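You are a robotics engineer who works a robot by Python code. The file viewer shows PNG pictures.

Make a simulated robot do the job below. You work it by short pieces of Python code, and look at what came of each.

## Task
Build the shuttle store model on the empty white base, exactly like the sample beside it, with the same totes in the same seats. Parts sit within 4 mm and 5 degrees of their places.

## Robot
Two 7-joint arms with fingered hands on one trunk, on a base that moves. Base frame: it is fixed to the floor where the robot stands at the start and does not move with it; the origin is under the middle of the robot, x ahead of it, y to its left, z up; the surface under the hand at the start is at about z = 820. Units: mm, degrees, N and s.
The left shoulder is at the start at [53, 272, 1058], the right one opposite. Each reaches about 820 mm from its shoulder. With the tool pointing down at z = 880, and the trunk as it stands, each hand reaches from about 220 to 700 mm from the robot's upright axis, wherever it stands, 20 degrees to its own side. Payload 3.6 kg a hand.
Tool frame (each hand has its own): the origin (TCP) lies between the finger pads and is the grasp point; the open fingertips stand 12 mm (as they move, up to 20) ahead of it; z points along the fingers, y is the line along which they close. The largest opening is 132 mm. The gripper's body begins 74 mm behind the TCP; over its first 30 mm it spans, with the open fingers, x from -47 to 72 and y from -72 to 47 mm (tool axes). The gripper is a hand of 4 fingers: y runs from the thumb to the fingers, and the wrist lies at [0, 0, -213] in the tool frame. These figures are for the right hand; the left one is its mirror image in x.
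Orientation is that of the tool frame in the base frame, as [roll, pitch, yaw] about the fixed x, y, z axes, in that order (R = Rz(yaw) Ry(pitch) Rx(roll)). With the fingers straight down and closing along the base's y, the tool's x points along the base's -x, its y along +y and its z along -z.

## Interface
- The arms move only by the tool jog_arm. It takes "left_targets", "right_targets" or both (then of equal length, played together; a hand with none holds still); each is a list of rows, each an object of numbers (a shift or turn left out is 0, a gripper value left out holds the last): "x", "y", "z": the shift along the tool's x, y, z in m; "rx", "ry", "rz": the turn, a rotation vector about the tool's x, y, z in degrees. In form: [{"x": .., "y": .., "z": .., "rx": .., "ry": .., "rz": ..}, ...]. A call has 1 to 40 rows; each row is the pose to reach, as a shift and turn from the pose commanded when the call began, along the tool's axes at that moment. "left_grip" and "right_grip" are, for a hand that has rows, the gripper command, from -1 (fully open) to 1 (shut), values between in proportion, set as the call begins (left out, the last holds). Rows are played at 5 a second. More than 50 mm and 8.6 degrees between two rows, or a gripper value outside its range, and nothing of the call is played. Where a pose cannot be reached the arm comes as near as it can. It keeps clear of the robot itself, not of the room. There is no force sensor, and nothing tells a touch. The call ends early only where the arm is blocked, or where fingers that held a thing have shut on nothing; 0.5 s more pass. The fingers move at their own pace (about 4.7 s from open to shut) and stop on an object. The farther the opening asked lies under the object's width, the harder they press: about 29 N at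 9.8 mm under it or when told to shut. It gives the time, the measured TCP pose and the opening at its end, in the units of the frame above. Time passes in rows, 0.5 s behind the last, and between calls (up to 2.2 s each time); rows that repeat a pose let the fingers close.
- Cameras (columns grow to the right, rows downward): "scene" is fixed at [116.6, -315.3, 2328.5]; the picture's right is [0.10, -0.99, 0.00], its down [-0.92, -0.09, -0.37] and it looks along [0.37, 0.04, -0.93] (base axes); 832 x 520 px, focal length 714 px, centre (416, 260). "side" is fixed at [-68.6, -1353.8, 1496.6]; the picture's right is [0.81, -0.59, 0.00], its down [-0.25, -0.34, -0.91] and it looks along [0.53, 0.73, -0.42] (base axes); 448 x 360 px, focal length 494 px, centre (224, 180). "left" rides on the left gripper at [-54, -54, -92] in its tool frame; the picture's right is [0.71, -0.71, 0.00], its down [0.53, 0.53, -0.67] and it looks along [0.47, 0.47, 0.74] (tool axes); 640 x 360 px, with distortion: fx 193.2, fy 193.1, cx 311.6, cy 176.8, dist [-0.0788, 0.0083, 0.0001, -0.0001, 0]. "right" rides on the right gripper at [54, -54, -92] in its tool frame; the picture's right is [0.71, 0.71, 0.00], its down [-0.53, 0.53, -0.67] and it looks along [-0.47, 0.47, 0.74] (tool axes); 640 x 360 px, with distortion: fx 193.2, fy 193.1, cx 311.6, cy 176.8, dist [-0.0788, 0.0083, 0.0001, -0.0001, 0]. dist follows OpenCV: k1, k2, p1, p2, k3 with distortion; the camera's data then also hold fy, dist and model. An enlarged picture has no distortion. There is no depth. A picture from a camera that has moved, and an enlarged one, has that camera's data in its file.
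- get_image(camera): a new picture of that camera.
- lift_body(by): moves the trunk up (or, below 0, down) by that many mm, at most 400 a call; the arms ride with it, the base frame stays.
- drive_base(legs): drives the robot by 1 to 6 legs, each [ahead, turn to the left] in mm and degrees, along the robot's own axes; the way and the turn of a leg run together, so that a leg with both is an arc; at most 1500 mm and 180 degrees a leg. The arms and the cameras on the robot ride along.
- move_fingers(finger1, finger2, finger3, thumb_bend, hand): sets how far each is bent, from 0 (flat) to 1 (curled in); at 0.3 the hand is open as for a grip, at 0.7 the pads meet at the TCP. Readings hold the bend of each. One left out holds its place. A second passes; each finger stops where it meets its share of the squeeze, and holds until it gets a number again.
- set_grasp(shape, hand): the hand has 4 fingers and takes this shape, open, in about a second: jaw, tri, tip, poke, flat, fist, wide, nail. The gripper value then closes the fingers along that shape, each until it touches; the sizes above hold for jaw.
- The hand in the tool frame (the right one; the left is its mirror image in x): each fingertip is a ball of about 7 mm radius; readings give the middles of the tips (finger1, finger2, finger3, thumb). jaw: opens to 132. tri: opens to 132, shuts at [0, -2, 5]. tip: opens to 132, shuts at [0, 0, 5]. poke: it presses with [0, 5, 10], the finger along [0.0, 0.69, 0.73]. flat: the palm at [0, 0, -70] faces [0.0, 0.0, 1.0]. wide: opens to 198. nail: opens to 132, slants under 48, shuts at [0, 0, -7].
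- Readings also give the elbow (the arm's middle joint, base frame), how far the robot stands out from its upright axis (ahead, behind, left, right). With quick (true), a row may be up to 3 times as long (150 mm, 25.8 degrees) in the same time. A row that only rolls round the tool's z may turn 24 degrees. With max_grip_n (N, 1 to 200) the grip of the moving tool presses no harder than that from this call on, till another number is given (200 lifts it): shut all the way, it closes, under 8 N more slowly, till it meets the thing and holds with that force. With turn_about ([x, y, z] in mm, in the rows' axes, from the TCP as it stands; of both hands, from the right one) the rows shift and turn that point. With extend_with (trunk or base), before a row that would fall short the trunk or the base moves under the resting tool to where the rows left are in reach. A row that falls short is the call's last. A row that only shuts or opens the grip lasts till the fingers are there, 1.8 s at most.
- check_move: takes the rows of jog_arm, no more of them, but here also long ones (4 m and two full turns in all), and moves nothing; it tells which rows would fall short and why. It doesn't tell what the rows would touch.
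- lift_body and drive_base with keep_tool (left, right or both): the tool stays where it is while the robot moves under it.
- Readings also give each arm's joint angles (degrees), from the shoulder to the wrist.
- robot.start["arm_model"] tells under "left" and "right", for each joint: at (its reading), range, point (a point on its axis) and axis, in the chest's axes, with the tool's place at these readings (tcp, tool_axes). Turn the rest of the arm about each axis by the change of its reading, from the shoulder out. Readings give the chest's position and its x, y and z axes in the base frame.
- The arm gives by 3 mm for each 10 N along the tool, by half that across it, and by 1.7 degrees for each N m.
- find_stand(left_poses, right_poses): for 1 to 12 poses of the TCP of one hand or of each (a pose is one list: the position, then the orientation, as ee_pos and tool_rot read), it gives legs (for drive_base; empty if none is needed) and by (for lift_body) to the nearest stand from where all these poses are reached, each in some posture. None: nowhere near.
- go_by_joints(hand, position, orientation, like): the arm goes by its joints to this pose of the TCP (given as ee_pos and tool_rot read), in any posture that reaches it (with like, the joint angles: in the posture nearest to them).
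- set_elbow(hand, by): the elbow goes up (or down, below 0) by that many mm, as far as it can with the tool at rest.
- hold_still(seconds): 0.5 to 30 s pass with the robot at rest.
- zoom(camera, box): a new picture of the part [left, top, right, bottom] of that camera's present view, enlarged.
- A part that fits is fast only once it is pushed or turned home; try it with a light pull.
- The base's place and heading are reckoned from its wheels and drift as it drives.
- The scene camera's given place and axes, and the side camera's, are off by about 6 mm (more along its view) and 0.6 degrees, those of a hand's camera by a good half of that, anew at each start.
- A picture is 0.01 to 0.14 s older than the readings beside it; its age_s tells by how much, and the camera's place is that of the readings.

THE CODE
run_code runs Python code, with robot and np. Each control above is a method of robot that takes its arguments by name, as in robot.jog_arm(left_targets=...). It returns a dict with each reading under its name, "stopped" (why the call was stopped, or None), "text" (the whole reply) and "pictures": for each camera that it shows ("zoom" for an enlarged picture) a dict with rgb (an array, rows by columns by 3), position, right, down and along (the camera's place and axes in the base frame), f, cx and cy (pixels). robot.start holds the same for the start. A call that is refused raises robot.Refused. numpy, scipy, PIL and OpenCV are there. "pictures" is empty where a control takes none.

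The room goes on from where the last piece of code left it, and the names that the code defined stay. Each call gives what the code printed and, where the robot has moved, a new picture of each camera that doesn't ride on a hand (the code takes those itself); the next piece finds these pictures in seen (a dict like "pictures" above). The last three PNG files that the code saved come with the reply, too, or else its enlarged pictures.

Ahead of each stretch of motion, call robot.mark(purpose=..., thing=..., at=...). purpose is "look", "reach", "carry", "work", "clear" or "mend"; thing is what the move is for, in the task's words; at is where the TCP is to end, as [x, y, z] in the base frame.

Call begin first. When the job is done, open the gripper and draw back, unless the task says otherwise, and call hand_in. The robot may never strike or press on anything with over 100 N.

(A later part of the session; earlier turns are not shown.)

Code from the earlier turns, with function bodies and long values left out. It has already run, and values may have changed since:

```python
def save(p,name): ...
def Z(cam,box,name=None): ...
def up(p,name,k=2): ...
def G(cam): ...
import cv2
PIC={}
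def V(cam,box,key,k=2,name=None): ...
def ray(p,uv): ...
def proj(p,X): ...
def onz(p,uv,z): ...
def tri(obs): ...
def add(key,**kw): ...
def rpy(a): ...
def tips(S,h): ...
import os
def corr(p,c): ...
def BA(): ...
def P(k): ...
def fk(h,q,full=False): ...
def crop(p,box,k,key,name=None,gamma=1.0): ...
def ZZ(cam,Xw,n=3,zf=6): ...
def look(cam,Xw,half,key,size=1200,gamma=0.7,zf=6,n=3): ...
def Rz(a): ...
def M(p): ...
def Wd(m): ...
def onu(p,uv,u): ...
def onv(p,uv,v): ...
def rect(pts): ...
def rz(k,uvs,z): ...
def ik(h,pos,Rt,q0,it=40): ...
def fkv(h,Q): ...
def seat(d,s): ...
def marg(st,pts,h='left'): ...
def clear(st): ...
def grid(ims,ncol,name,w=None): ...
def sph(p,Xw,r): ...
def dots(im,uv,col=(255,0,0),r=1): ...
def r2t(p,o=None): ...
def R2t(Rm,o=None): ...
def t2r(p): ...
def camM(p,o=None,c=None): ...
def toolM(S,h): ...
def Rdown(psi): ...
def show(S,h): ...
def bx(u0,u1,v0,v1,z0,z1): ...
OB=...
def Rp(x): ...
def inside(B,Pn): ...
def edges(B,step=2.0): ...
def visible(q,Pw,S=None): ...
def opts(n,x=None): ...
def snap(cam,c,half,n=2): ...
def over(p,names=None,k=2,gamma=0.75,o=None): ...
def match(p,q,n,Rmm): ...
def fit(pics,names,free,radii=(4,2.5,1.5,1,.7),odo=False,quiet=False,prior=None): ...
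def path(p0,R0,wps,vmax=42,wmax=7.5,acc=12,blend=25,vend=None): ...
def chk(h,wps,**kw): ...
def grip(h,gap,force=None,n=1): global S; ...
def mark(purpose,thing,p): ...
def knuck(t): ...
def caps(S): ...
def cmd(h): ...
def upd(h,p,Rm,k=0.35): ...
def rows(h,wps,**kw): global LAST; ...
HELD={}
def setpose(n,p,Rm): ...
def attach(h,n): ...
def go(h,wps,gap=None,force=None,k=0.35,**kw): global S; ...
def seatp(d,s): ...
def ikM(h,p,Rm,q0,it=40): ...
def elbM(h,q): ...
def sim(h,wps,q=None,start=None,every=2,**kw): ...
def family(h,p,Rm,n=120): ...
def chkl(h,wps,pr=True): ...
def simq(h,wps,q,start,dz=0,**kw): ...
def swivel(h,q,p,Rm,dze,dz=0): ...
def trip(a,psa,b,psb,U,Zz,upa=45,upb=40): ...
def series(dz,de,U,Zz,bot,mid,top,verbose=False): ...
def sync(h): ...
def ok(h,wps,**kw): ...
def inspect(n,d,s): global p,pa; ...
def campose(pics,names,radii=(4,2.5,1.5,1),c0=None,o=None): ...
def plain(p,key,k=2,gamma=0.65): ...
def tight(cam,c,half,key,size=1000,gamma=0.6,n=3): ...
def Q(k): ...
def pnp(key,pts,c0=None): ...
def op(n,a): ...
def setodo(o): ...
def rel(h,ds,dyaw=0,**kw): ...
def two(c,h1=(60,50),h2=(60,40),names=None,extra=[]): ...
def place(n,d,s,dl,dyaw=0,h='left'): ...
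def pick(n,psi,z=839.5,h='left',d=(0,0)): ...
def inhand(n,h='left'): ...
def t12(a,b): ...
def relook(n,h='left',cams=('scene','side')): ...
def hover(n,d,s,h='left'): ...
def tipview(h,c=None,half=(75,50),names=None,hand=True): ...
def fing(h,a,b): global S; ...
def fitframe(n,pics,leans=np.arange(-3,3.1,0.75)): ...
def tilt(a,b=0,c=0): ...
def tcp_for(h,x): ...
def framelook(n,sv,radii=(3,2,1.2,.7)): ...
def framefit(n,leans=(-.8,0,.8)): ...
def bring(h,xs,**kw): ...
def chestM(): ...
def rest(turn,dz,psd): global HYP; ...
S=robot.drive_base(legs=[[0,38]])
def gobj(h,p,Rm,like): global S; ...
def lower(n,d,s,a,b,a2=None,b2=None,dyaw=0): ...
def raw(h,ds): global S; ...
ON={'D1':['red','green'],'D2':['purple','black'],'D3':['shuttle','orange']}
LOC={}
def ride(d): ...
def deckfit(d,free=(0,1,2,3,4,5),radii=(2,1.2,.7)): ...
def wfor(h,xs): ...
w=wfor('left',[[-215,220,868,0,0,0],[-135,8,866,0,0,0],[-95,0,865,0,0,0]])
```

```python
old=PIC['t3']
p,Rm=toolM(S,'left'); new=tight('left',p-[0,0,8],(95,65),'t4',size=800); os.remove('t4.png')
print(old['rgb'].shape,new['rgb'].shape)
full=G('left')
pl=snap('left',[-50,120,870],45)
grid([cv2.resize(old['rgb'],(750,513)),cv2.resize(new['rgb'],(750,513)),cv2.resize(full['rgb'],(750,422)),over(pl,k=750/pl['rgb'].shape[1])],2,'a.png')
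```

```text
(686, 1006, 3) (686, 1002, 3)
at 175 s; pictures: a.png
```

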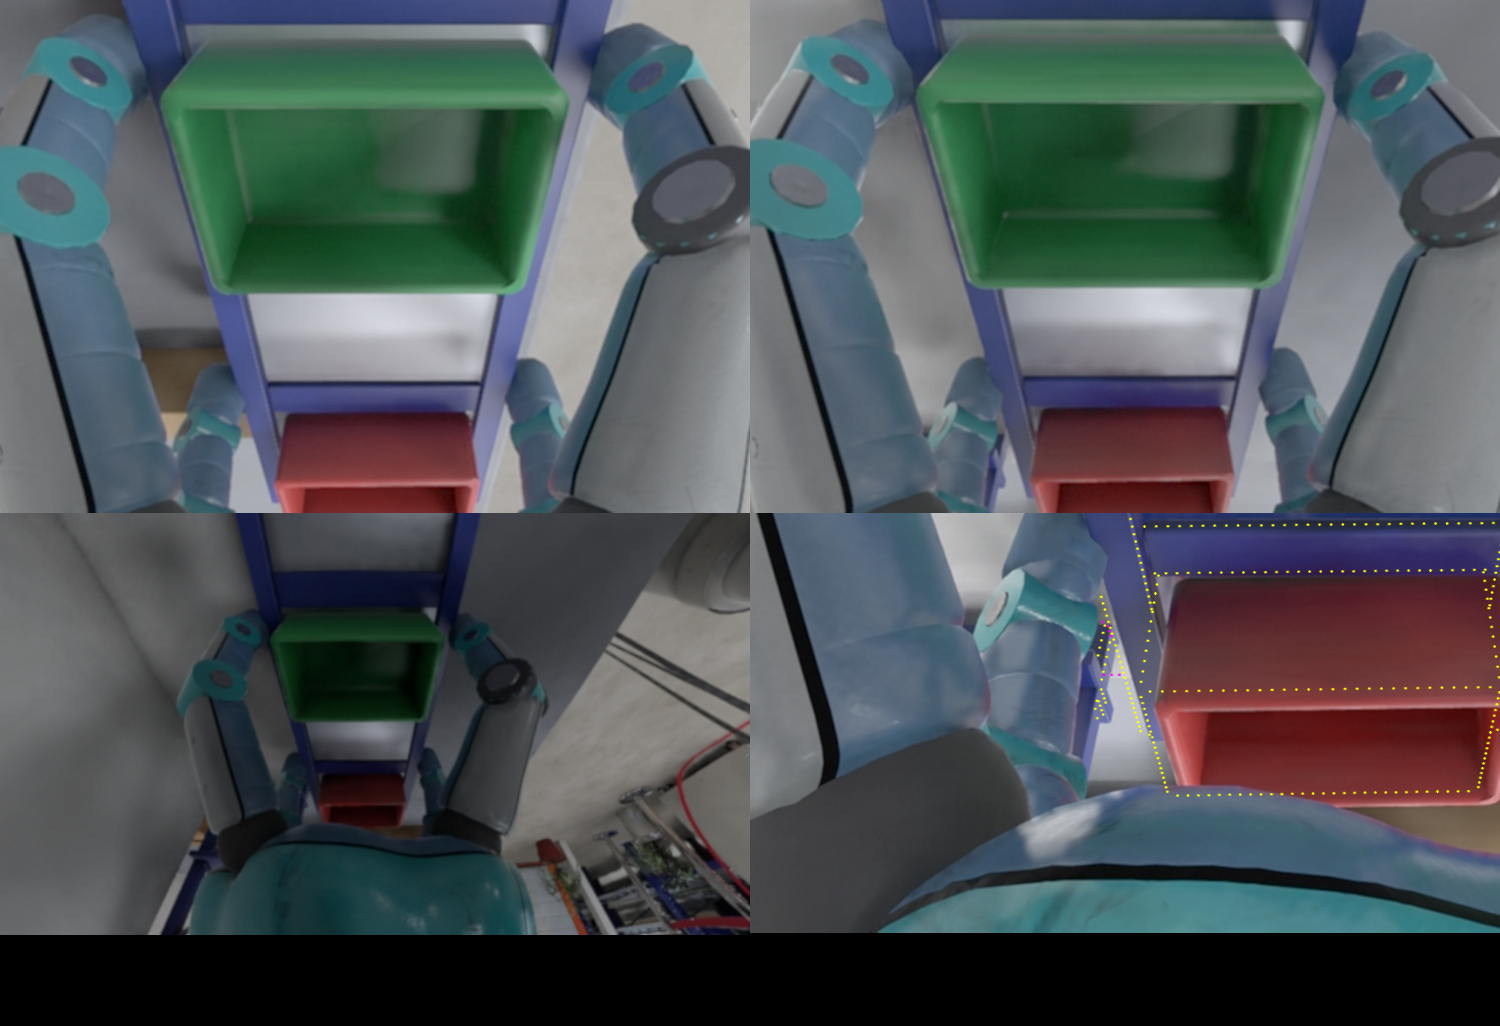

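```python
bring('left',[[-84,-0.2,864.5,0,0,0]],acc=3)
print(OB['D1'][1]); ps=deckfit('D1'); attach('left','D1')
def mouth(z): two([-42,-119,z+4],h1=(22,18),h2=(26,20))
mouth(864)
```

```text
in hand [-5.6 -3.1 11. ]
left t=176.1 pos [-85.7   5.3 875. ] psi 135.88 tilt(u,v) -0.44 0.84 gap 74.2 stopped None 
   tips [[-64.1, 0.4, 4.8], [-0.7, 64.9, 4.1], [59.9, 0.2, 5.0], [-0.5, -60.9, 5.0]] bend [0.35, 0.35, 0.37, 0.37] 
   q [  42.1   44.4  -61.3  100.7 -121.1   83.3  -58.3] elbow [-176.9  277.3 1138.5] base [ 141.6 -238.8  -25.7] chest z 1292.9
   miss [0.1 0.2 0.2] rows 4
[-84.   -0.9 864.   -0.   -0.1   0.4]
fit ['D1'] [-83.43, 0.68, 864.22, 0.49, -1.16, 0.66] change [0.56, 1.58, 0.23, 0.52, -1.07, 0.29] n 943 med 0.14
in hand [-4.9 -1.5 10.8]
at 176 s; pictures: scene, side, a.png
```

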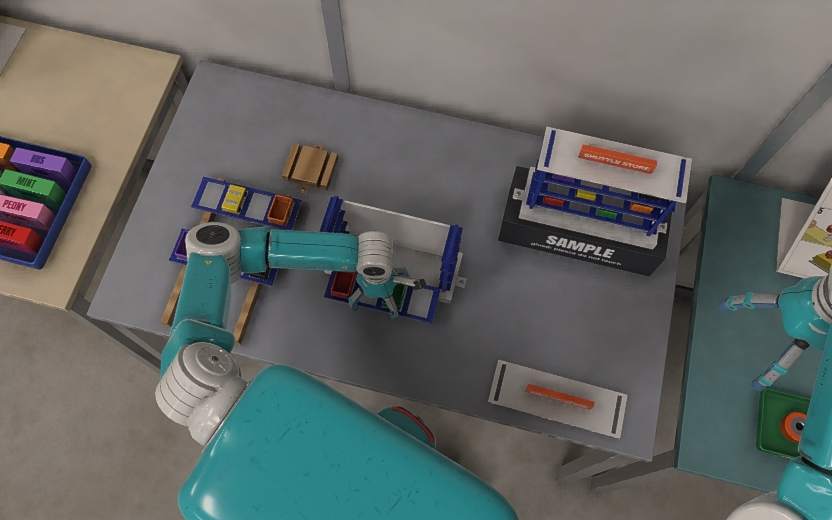

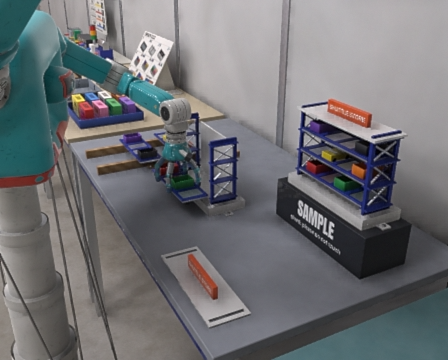

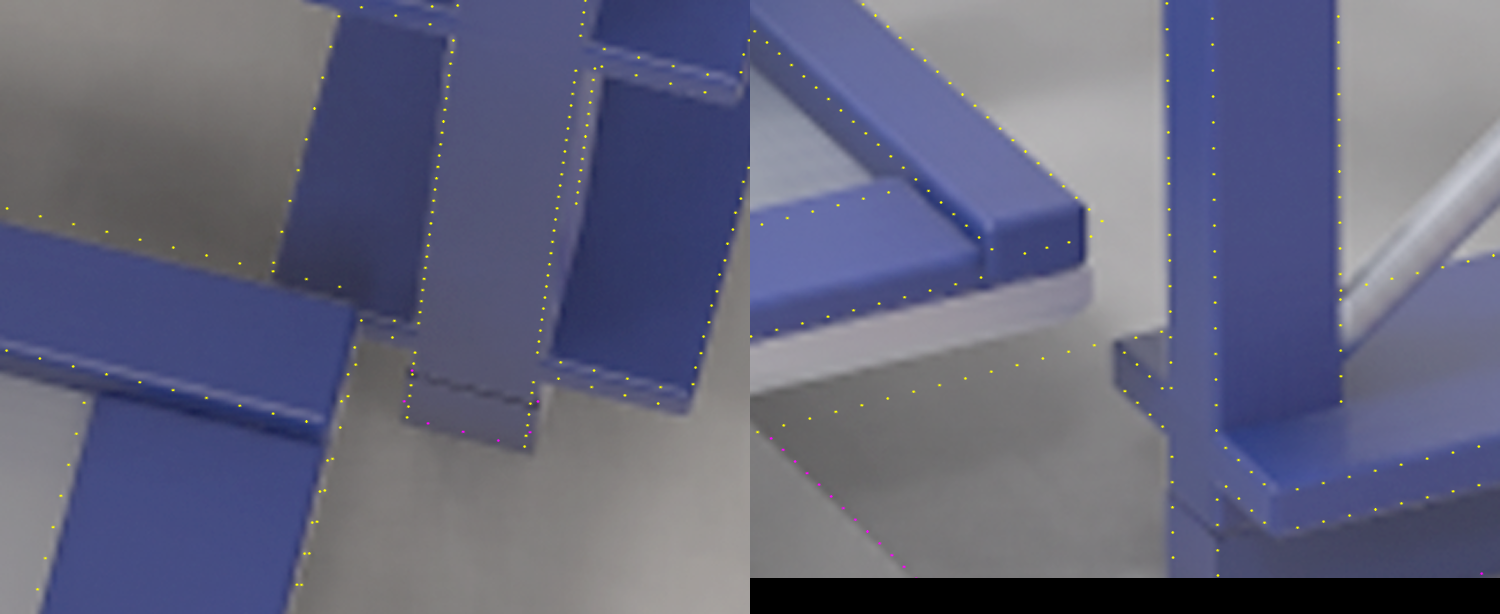

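```python
t12((360,305),(1088,205)); t12((326,422),(993,224)); print('ledge outer corner'); t12((692,394),(1280,491))
print(OB['D1'][0])
two(op('D1',[-39.5,-119.6,4]),h1=(22,18),h2=(26,20))
```

```text
(array([ -44.4, -118.3,  874.9]), [0.1, 0.1])
(array([ -51.8, -118.2,  875. ]), [0.1, 0.1])
ledge outer corner
(array([ -39.7, -137.9,  860.4]), [0.2, 0.2])
deck
at 176 s; pictures: a.png
```

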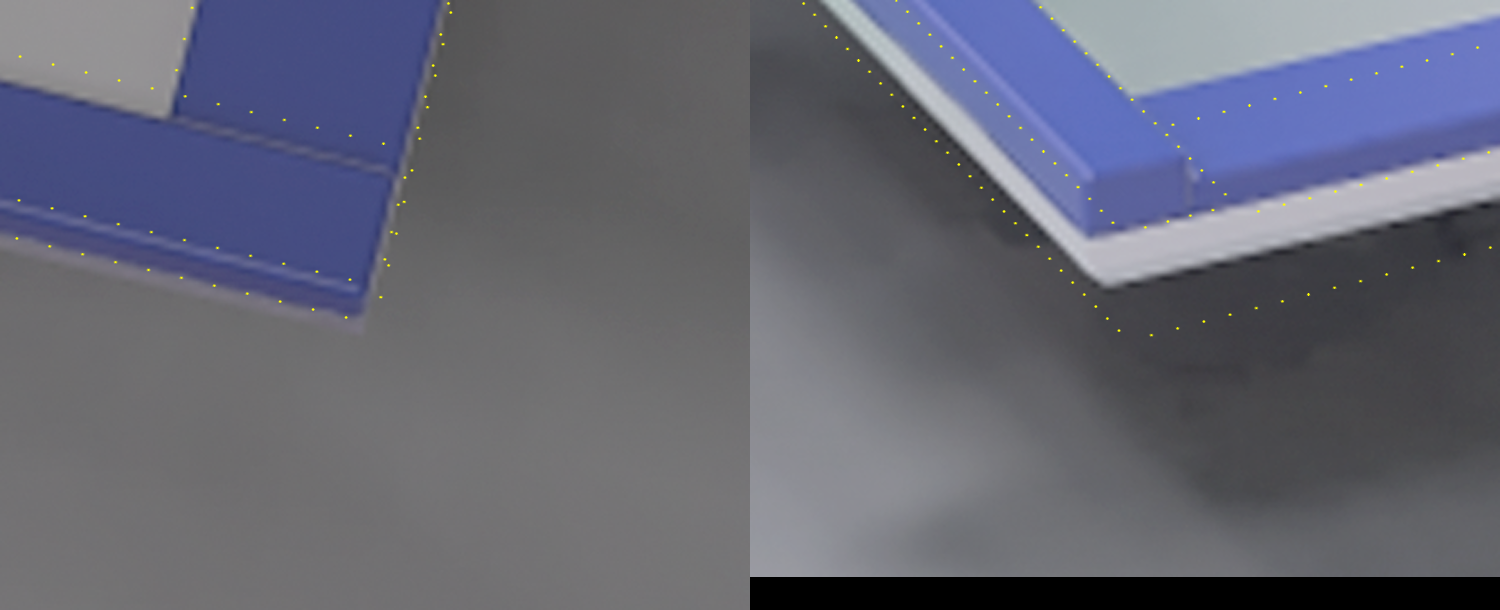

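```python
t12((364,293),(1091,177)); print('plate bottom'); t12((361,334),(1103,290))
two(op('D1',[-39.5,119.6,4]),h1=(22,18),h2=(26,20))
```

```text
(array([-123.7, -118.9,  875.5]), [0.0, 0.0])
plate bottom
(array([-123.3, -119. ,  866.6]), [0.2, 0.2])
at 176 s; pictures: a.png
```

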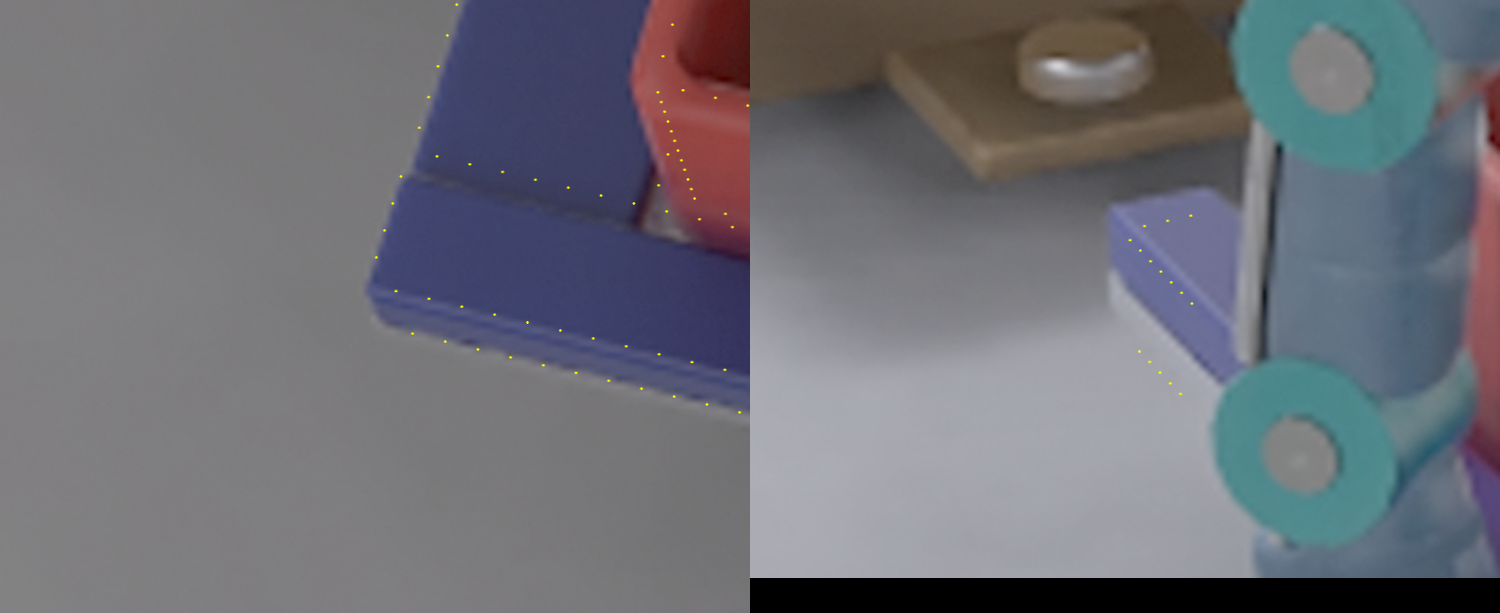

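```python
t12((365,291),(1108,206))
two([-42,119,868],h1=(26,22),h2=(26,22))
```

```text
(array([-125.5,  119.3,  875.2]), [0.0, 0.0])
at 176 s; pictures: a.png
```

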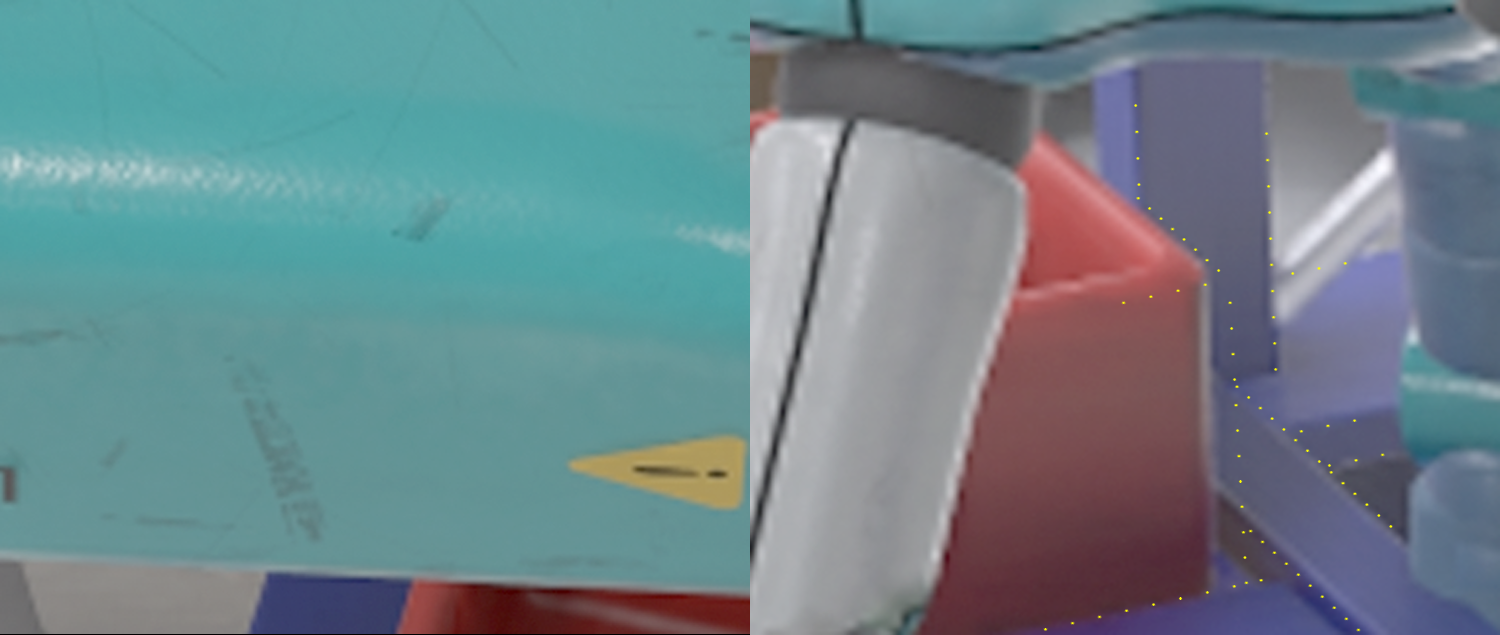

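```python
OB['D1'][1]=np.array([-85,0.5,866.5,-0.05,0.4,0.43])
bring('left',[[-82,-0.5,866,0,0.3,0.25],[-74,-0.5,865,0,0.3,0.25]],acc=2,vmax=4,blend=2)
ride('D1'); print(OB['D1'][1]); mouth(864)
```

```text
in hand [-3.9 -2.8  8.5]
left t=177.4 pos [-74.    4.6 874.3] psi 135.48 tilt(u,v) -0.43 0.84 gap 74.2 stopped None 
   tips [[-64.1, 0.4, 4.8], [-0.7, 64.9, 4.1], [59.9, 0.2, 5.0], [-0.5, -60.9, 5.0]] bend [0.35, 0.35, 0.37, 0.37] 
   q [  43.2   43.6  -61.3   97.6 -120.3   82.7  -60.6] elbow [-172.5  270.2 1139.5] base [ 141.6 -238.8  -25.7] chest z 1292.9
   miss [0.8 0.5 1. ] rows 5
[-73.3  -0.2 865.8  -0.    0.4   0. ]
at 177 s; pictures: scene, side, a.png
```

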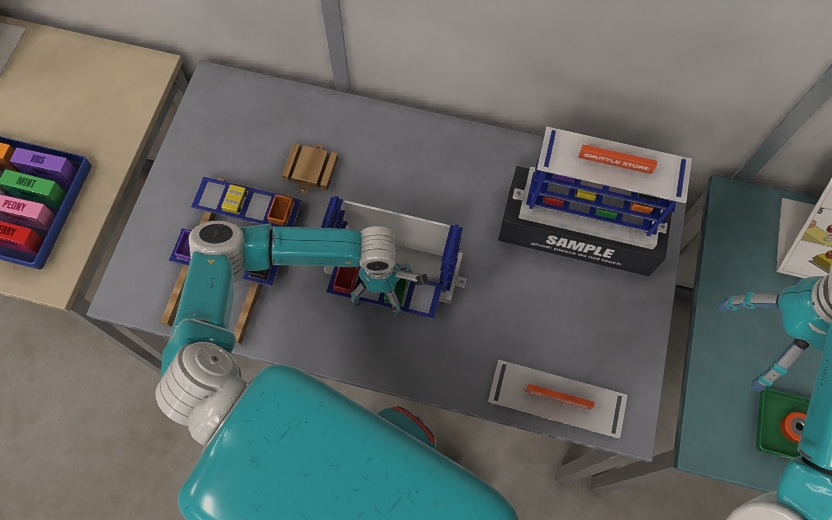

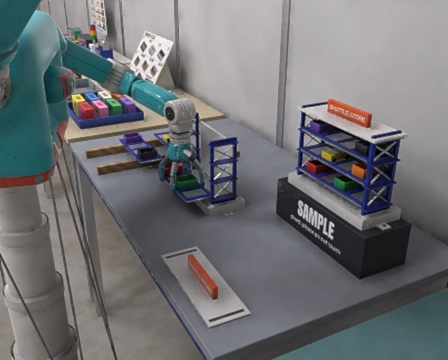

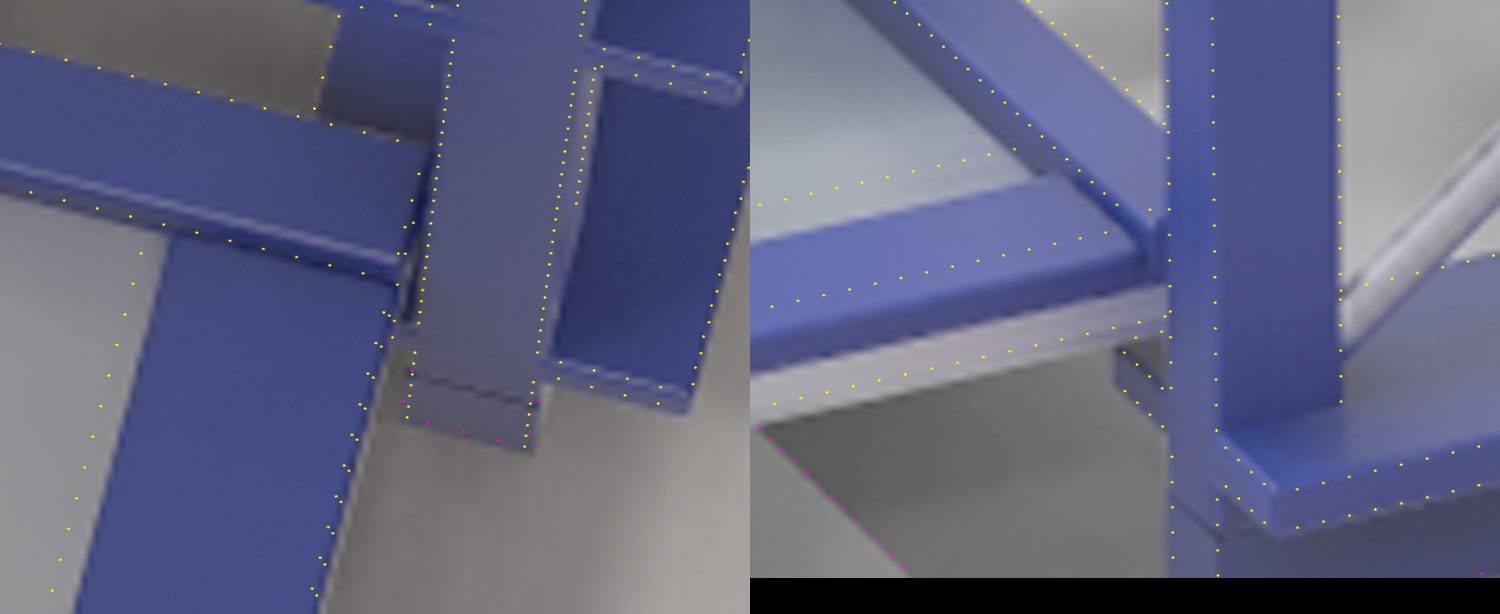

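```python
OB['D1'][1][:3]+=[0,-.4,-.6]
bring('left',[[-30,-0.4,863.5,0,0.2,0.],[-27.5,-0.4,860.4,0,0.1,0.]],acc=3,vmax=10,blend=4)
ride('D1'); print(OB['D1'][1])
def ends(d,half=(26,20)):
    ims=[]
    for i,s in enumerate((1,-1)):
        c=op(d,[-39.5,119.2*s,4])
        for cam in('scene','side'):
            key='e%d%s'%(i,cam); a=tight(cam,c,half,key,size=800); os.remove(key+'.png'); im=over(a,k=750/a['rgb'].shape[1],gamma=1); pad=np.zeros((600,750,3),np.uint8); pad[:min(600,im.shape[0])]=im[:600,:750]; ims.append(pad)
    grid(ims,2,'a.png')
def te(i,a,b):
    k1=750/PIC['e%dscene'%i]['rgb'].shape[1];k2=750/PIC['e%dside'%i]['rgb'].shape[1]
    r=tri([(Q('e%dscene'%i),(np.array(a)-[0,600*i])/k1),(Q('e%dside'%i),(np.array(b)-[750,600*i])/k2)]);print(r);return r[0]
ends('D1')
pp=snap('side',[-10,-20,900],(130,110)); grid([over(pp,k=900/pp['rgb'].shape[1])],1,'b.png')
```

```text
in hand [-4.1 -3.1  9.1]
left t=179.1 pos [-29.2   5.9 870.5] psi 135.48 tilt(u,v) -0.15 0.56 gap 74.2 stopped None 
   tips [[-64.1, 0.4, 4.8], [-0.7, 64.9, 4.1], [59.9, 0.2, 5.0], [0.5, -62.1, 4.8]] bend [0.35, 0.35, 0.37, 0.37] 
   q [  46.3   41.6  -60.9   86.9 -118.1   80.5  -67.9] elbow [-165.2  254.6 1146.1] base [ 141.6 -238.8  -25.7] chest z 1292.9
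   miss [-0.2  1.6  2. ] rows 8
[-28.5   0.8 861.4   0.2   0.1   0. ]
at 179 s; pictures: scene, side, a.png, b.png
```

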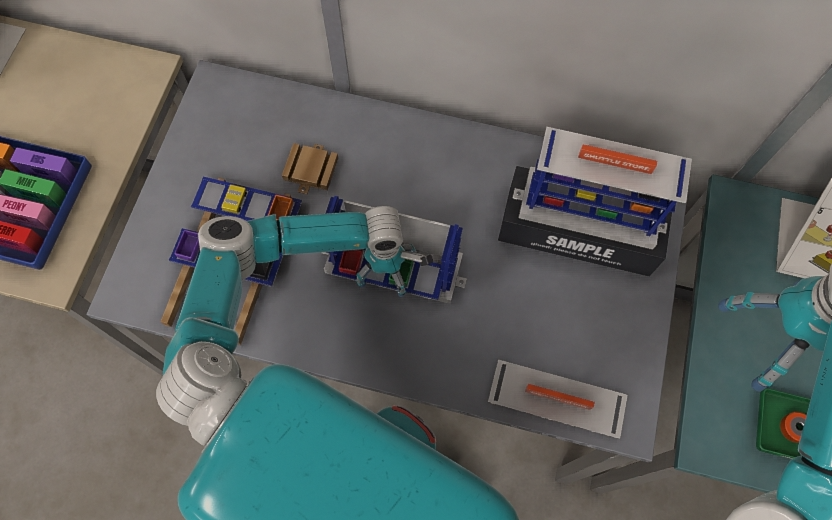

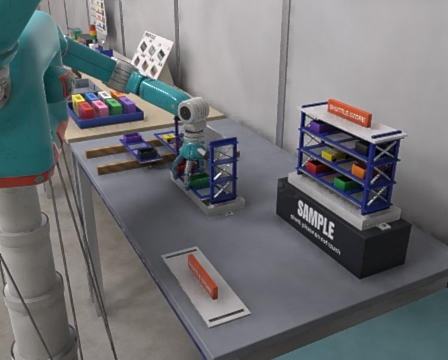

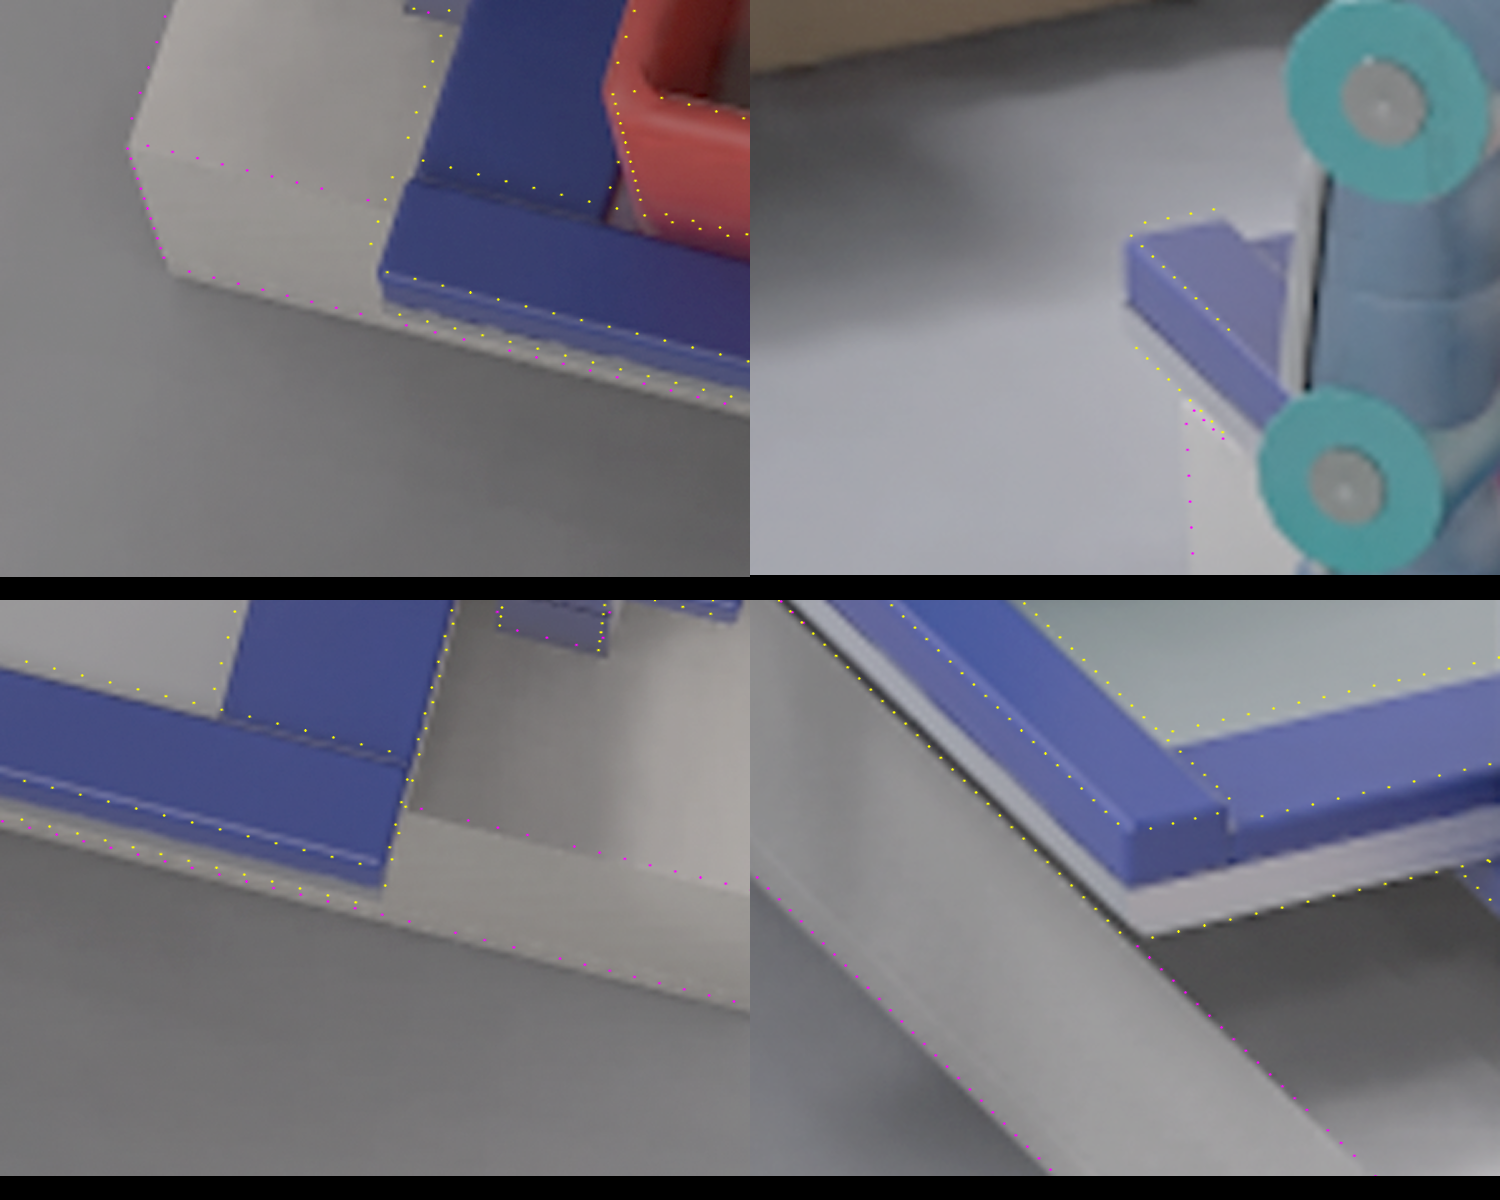

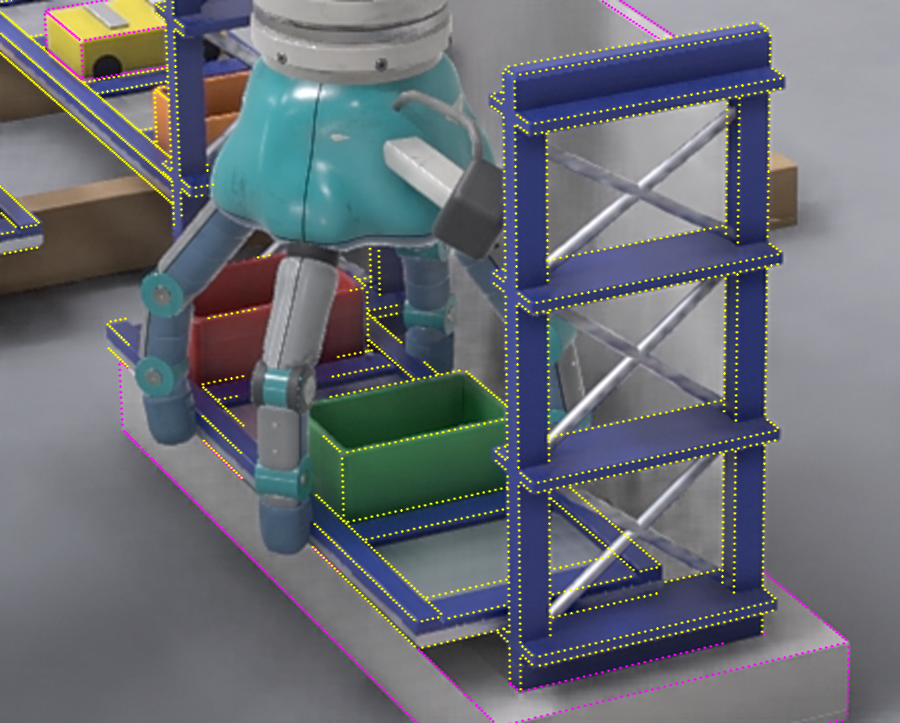

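```python
te(0,(375,272),(1124,238)); te(1,(384,862),(1131,827))
mark('clear','bottom deck',[-29,6,912])
S=robot.jog_arm(left_targets=[{'z':0.001}]*2,left_grip=-1); show(S,'left'); HELD.pop('left'); sync('left')
OB['D1'][1]=np.array([-28.7,0,860.4,0,0,0.]); ride('D1')
ends('D1')
pp=snap('side',[-10,-20,900],(130,110)); grid([over(pp,k=900/pp['rgb'].shape[1])],1,'b.png')
```

```text
(array([-68.1, 119.6, 870. ]), [0.1, 0.1])
(array([ -67.6, -118.8,  869.9]), [0.1, 0.1])
left t=179.9 pos [-29.    4.9 870.2] psi 135.48 tilt(u,v) -0.07 0.49 gap 118.3 stopped None 
   tips [[-70.5, 0.0, 3.6], [0.1, 70.5, 4.6], [65.7, 0.6, 6.1], [0.4, -66.9, 4.6]] bend [0.32, 0.32, 0.34, 0.35] 
   q [  46.3   41.4  -61.    86.6 -118.2   80.3  -68.1] elbow [-163.   252.6 1148.6] base [ 141.6 -238.8  -25.7] chest z 1292.9
at 180 s; pictures: scene, side, a.png, b.png
```

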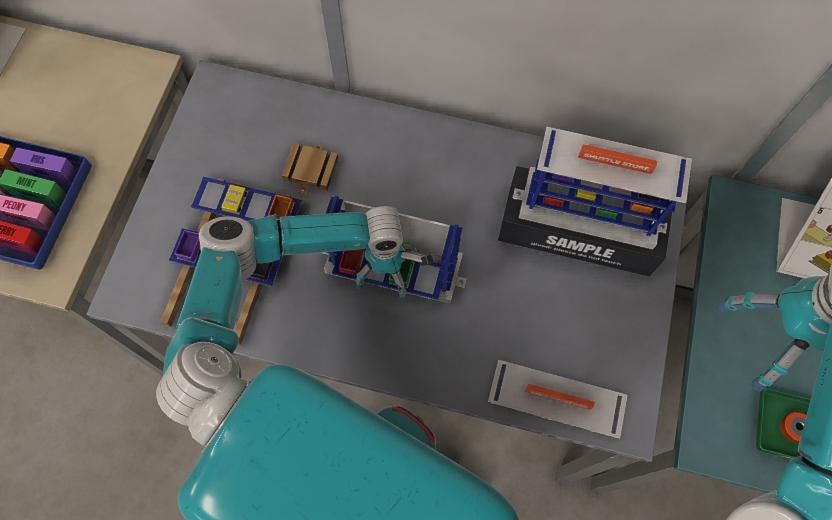

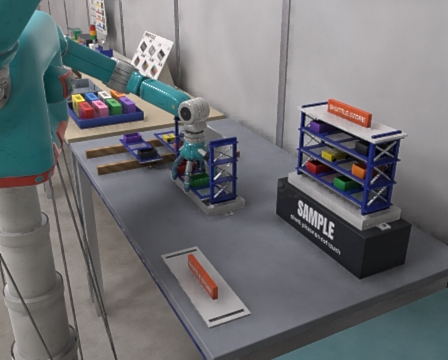

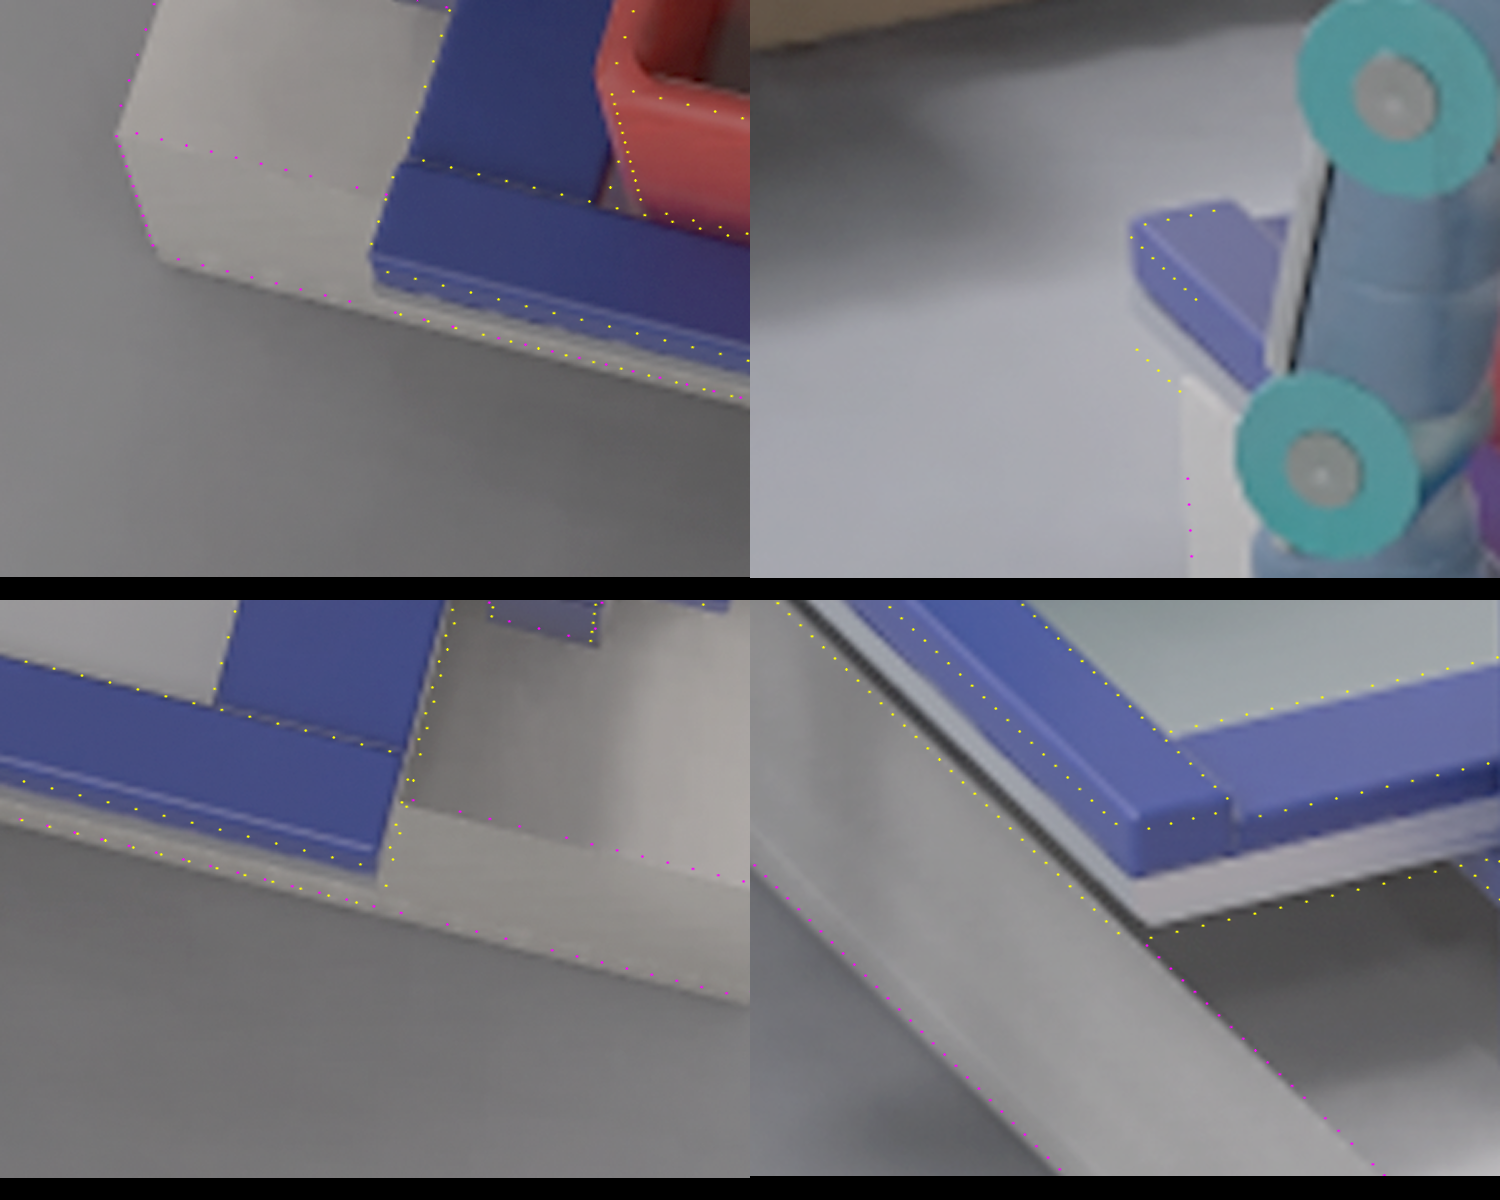

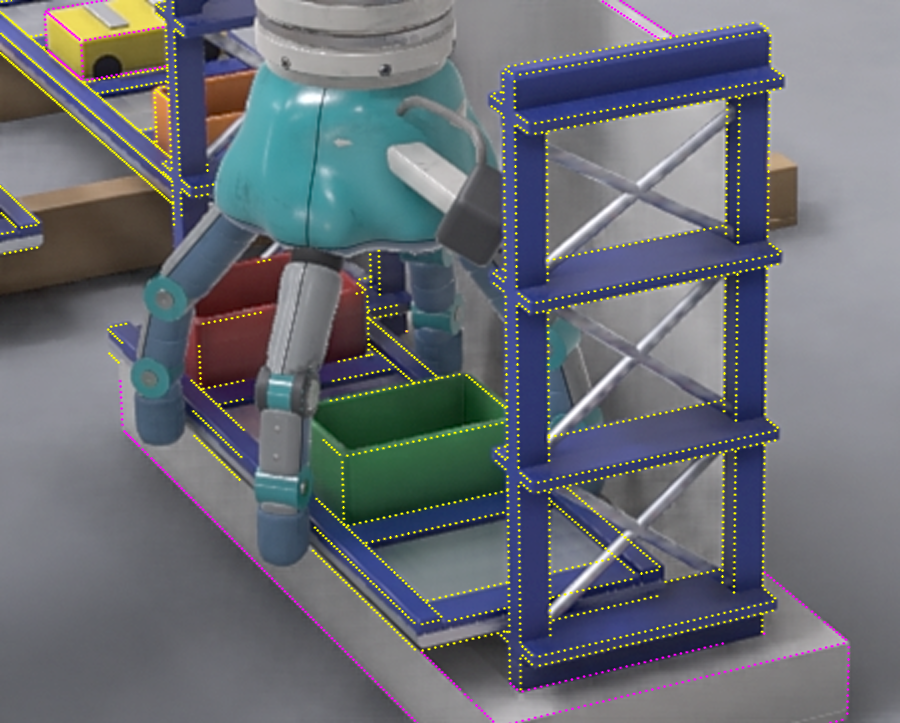

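```python
te(0,(368,256),(1131,218)); te(1,(378,849),(1139,818))
OB['D1'][1][:2]=[-28,0.4]; ride('D1')
w=[([-29,5,913],135.3),([-137,3,913],135),([-137,3,870.5],135)]
ok('left',w,blend=12,acc=8)
mark('reach','bottom deck',[-137,3,870.5])
go('left',w,blend=12,acc=8,vmax=30)
tipview('left',c=np.array([-90,0,870]),half=(95,65),hand=False)
```

```text
(array([-67.6, 119.4, 869.7]), [0.0, 0.0])
(array([ -66.9, -118.9,  869.5]), [0.1, 0.1])
left t=182.6 pos [-136.4    2.   870.6] psi 134.88 tilt(u,v) -0.21 0.07 gap 131.8 stopped None 
   tips [[-73.7, -0.2, 5.0], [0.2, 73.5, 4.5], [73.5, -0.2, 4.8], [-0.7, -73.7, 5.1]] bend [0.29, 0.29, 0.3, 0.3] 
   q [  39.1   44.6  -64.3  109.7 -126.3   84.6  -50.9] elbow [-188.1  281.4 1126.2] base [ 141.6 -238.8  -25.7] chest z 1293.6
   miss [ 0.6 -1.   0.1] rows 11
at 183 s; pictures: scene, side, a.png
```

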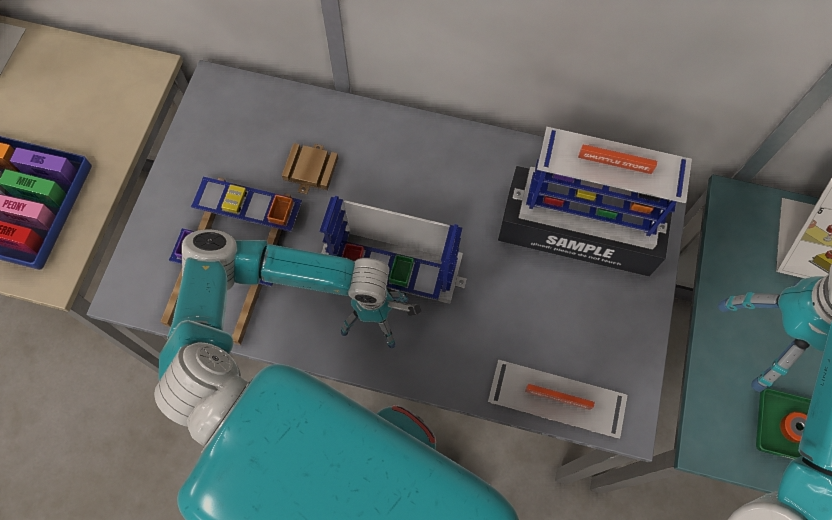

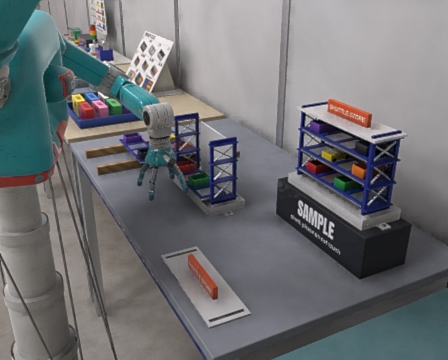

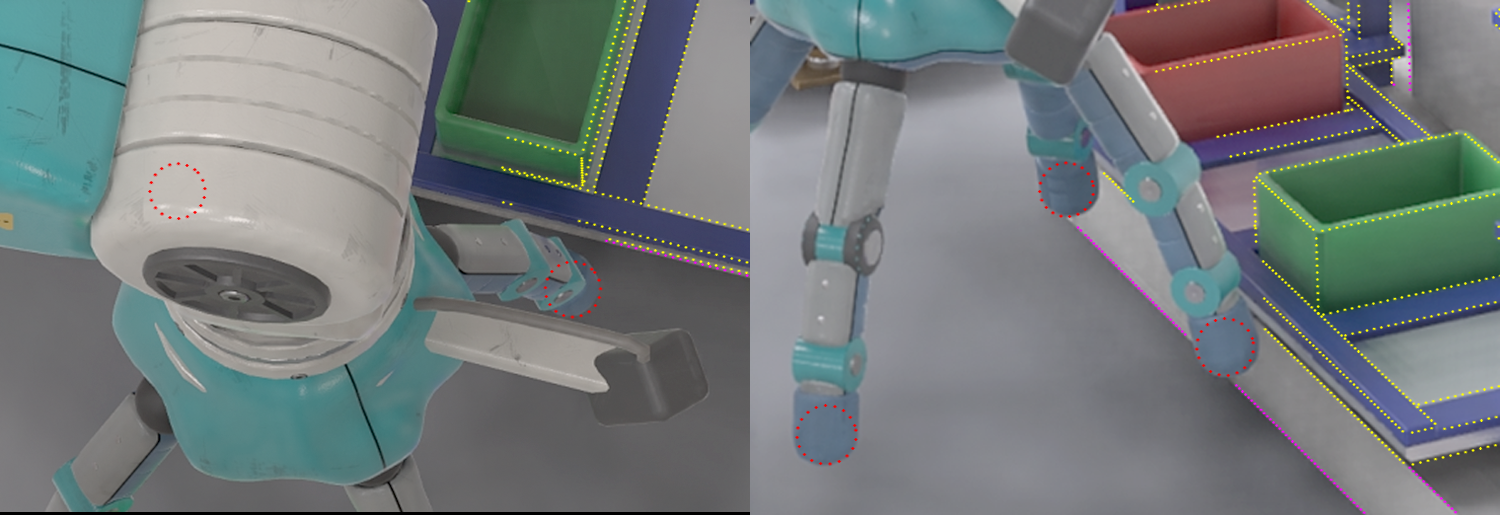

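```python
mark('work','bottom deck',[-98,2,870])
go('left',[([-98,2,870],135)],vmax=8,acc=3)
OB['D1'][1][:2]=[0.4,0]; ride('D1'); ends('D1')
```

```text
left t=184.3 pos [-97.7   2.  870.5] psi 134.98 tilt(u,v) -0.21 0.07 gap 131.8 stopped None 
   tips [[-72.6, -0.2, 6.4], [0.2, 73.5, 4.5], [73.5, -0.2, 4.8], [-0.7, -73.7, 5.1]] bend [0.3, 0.3, 0.3, 0.3] 
   q [  41.8   43.8  -63.3  102.1 -123.3   82.7  -56.6] elbow [-180.   276.6 1136.7] base [ 141.6 -238.8  -25.7] chest z 1293.6
   miss [0.3 0.  0.5] rows 8
at 184 s; pictures: scene, side, a.png
```

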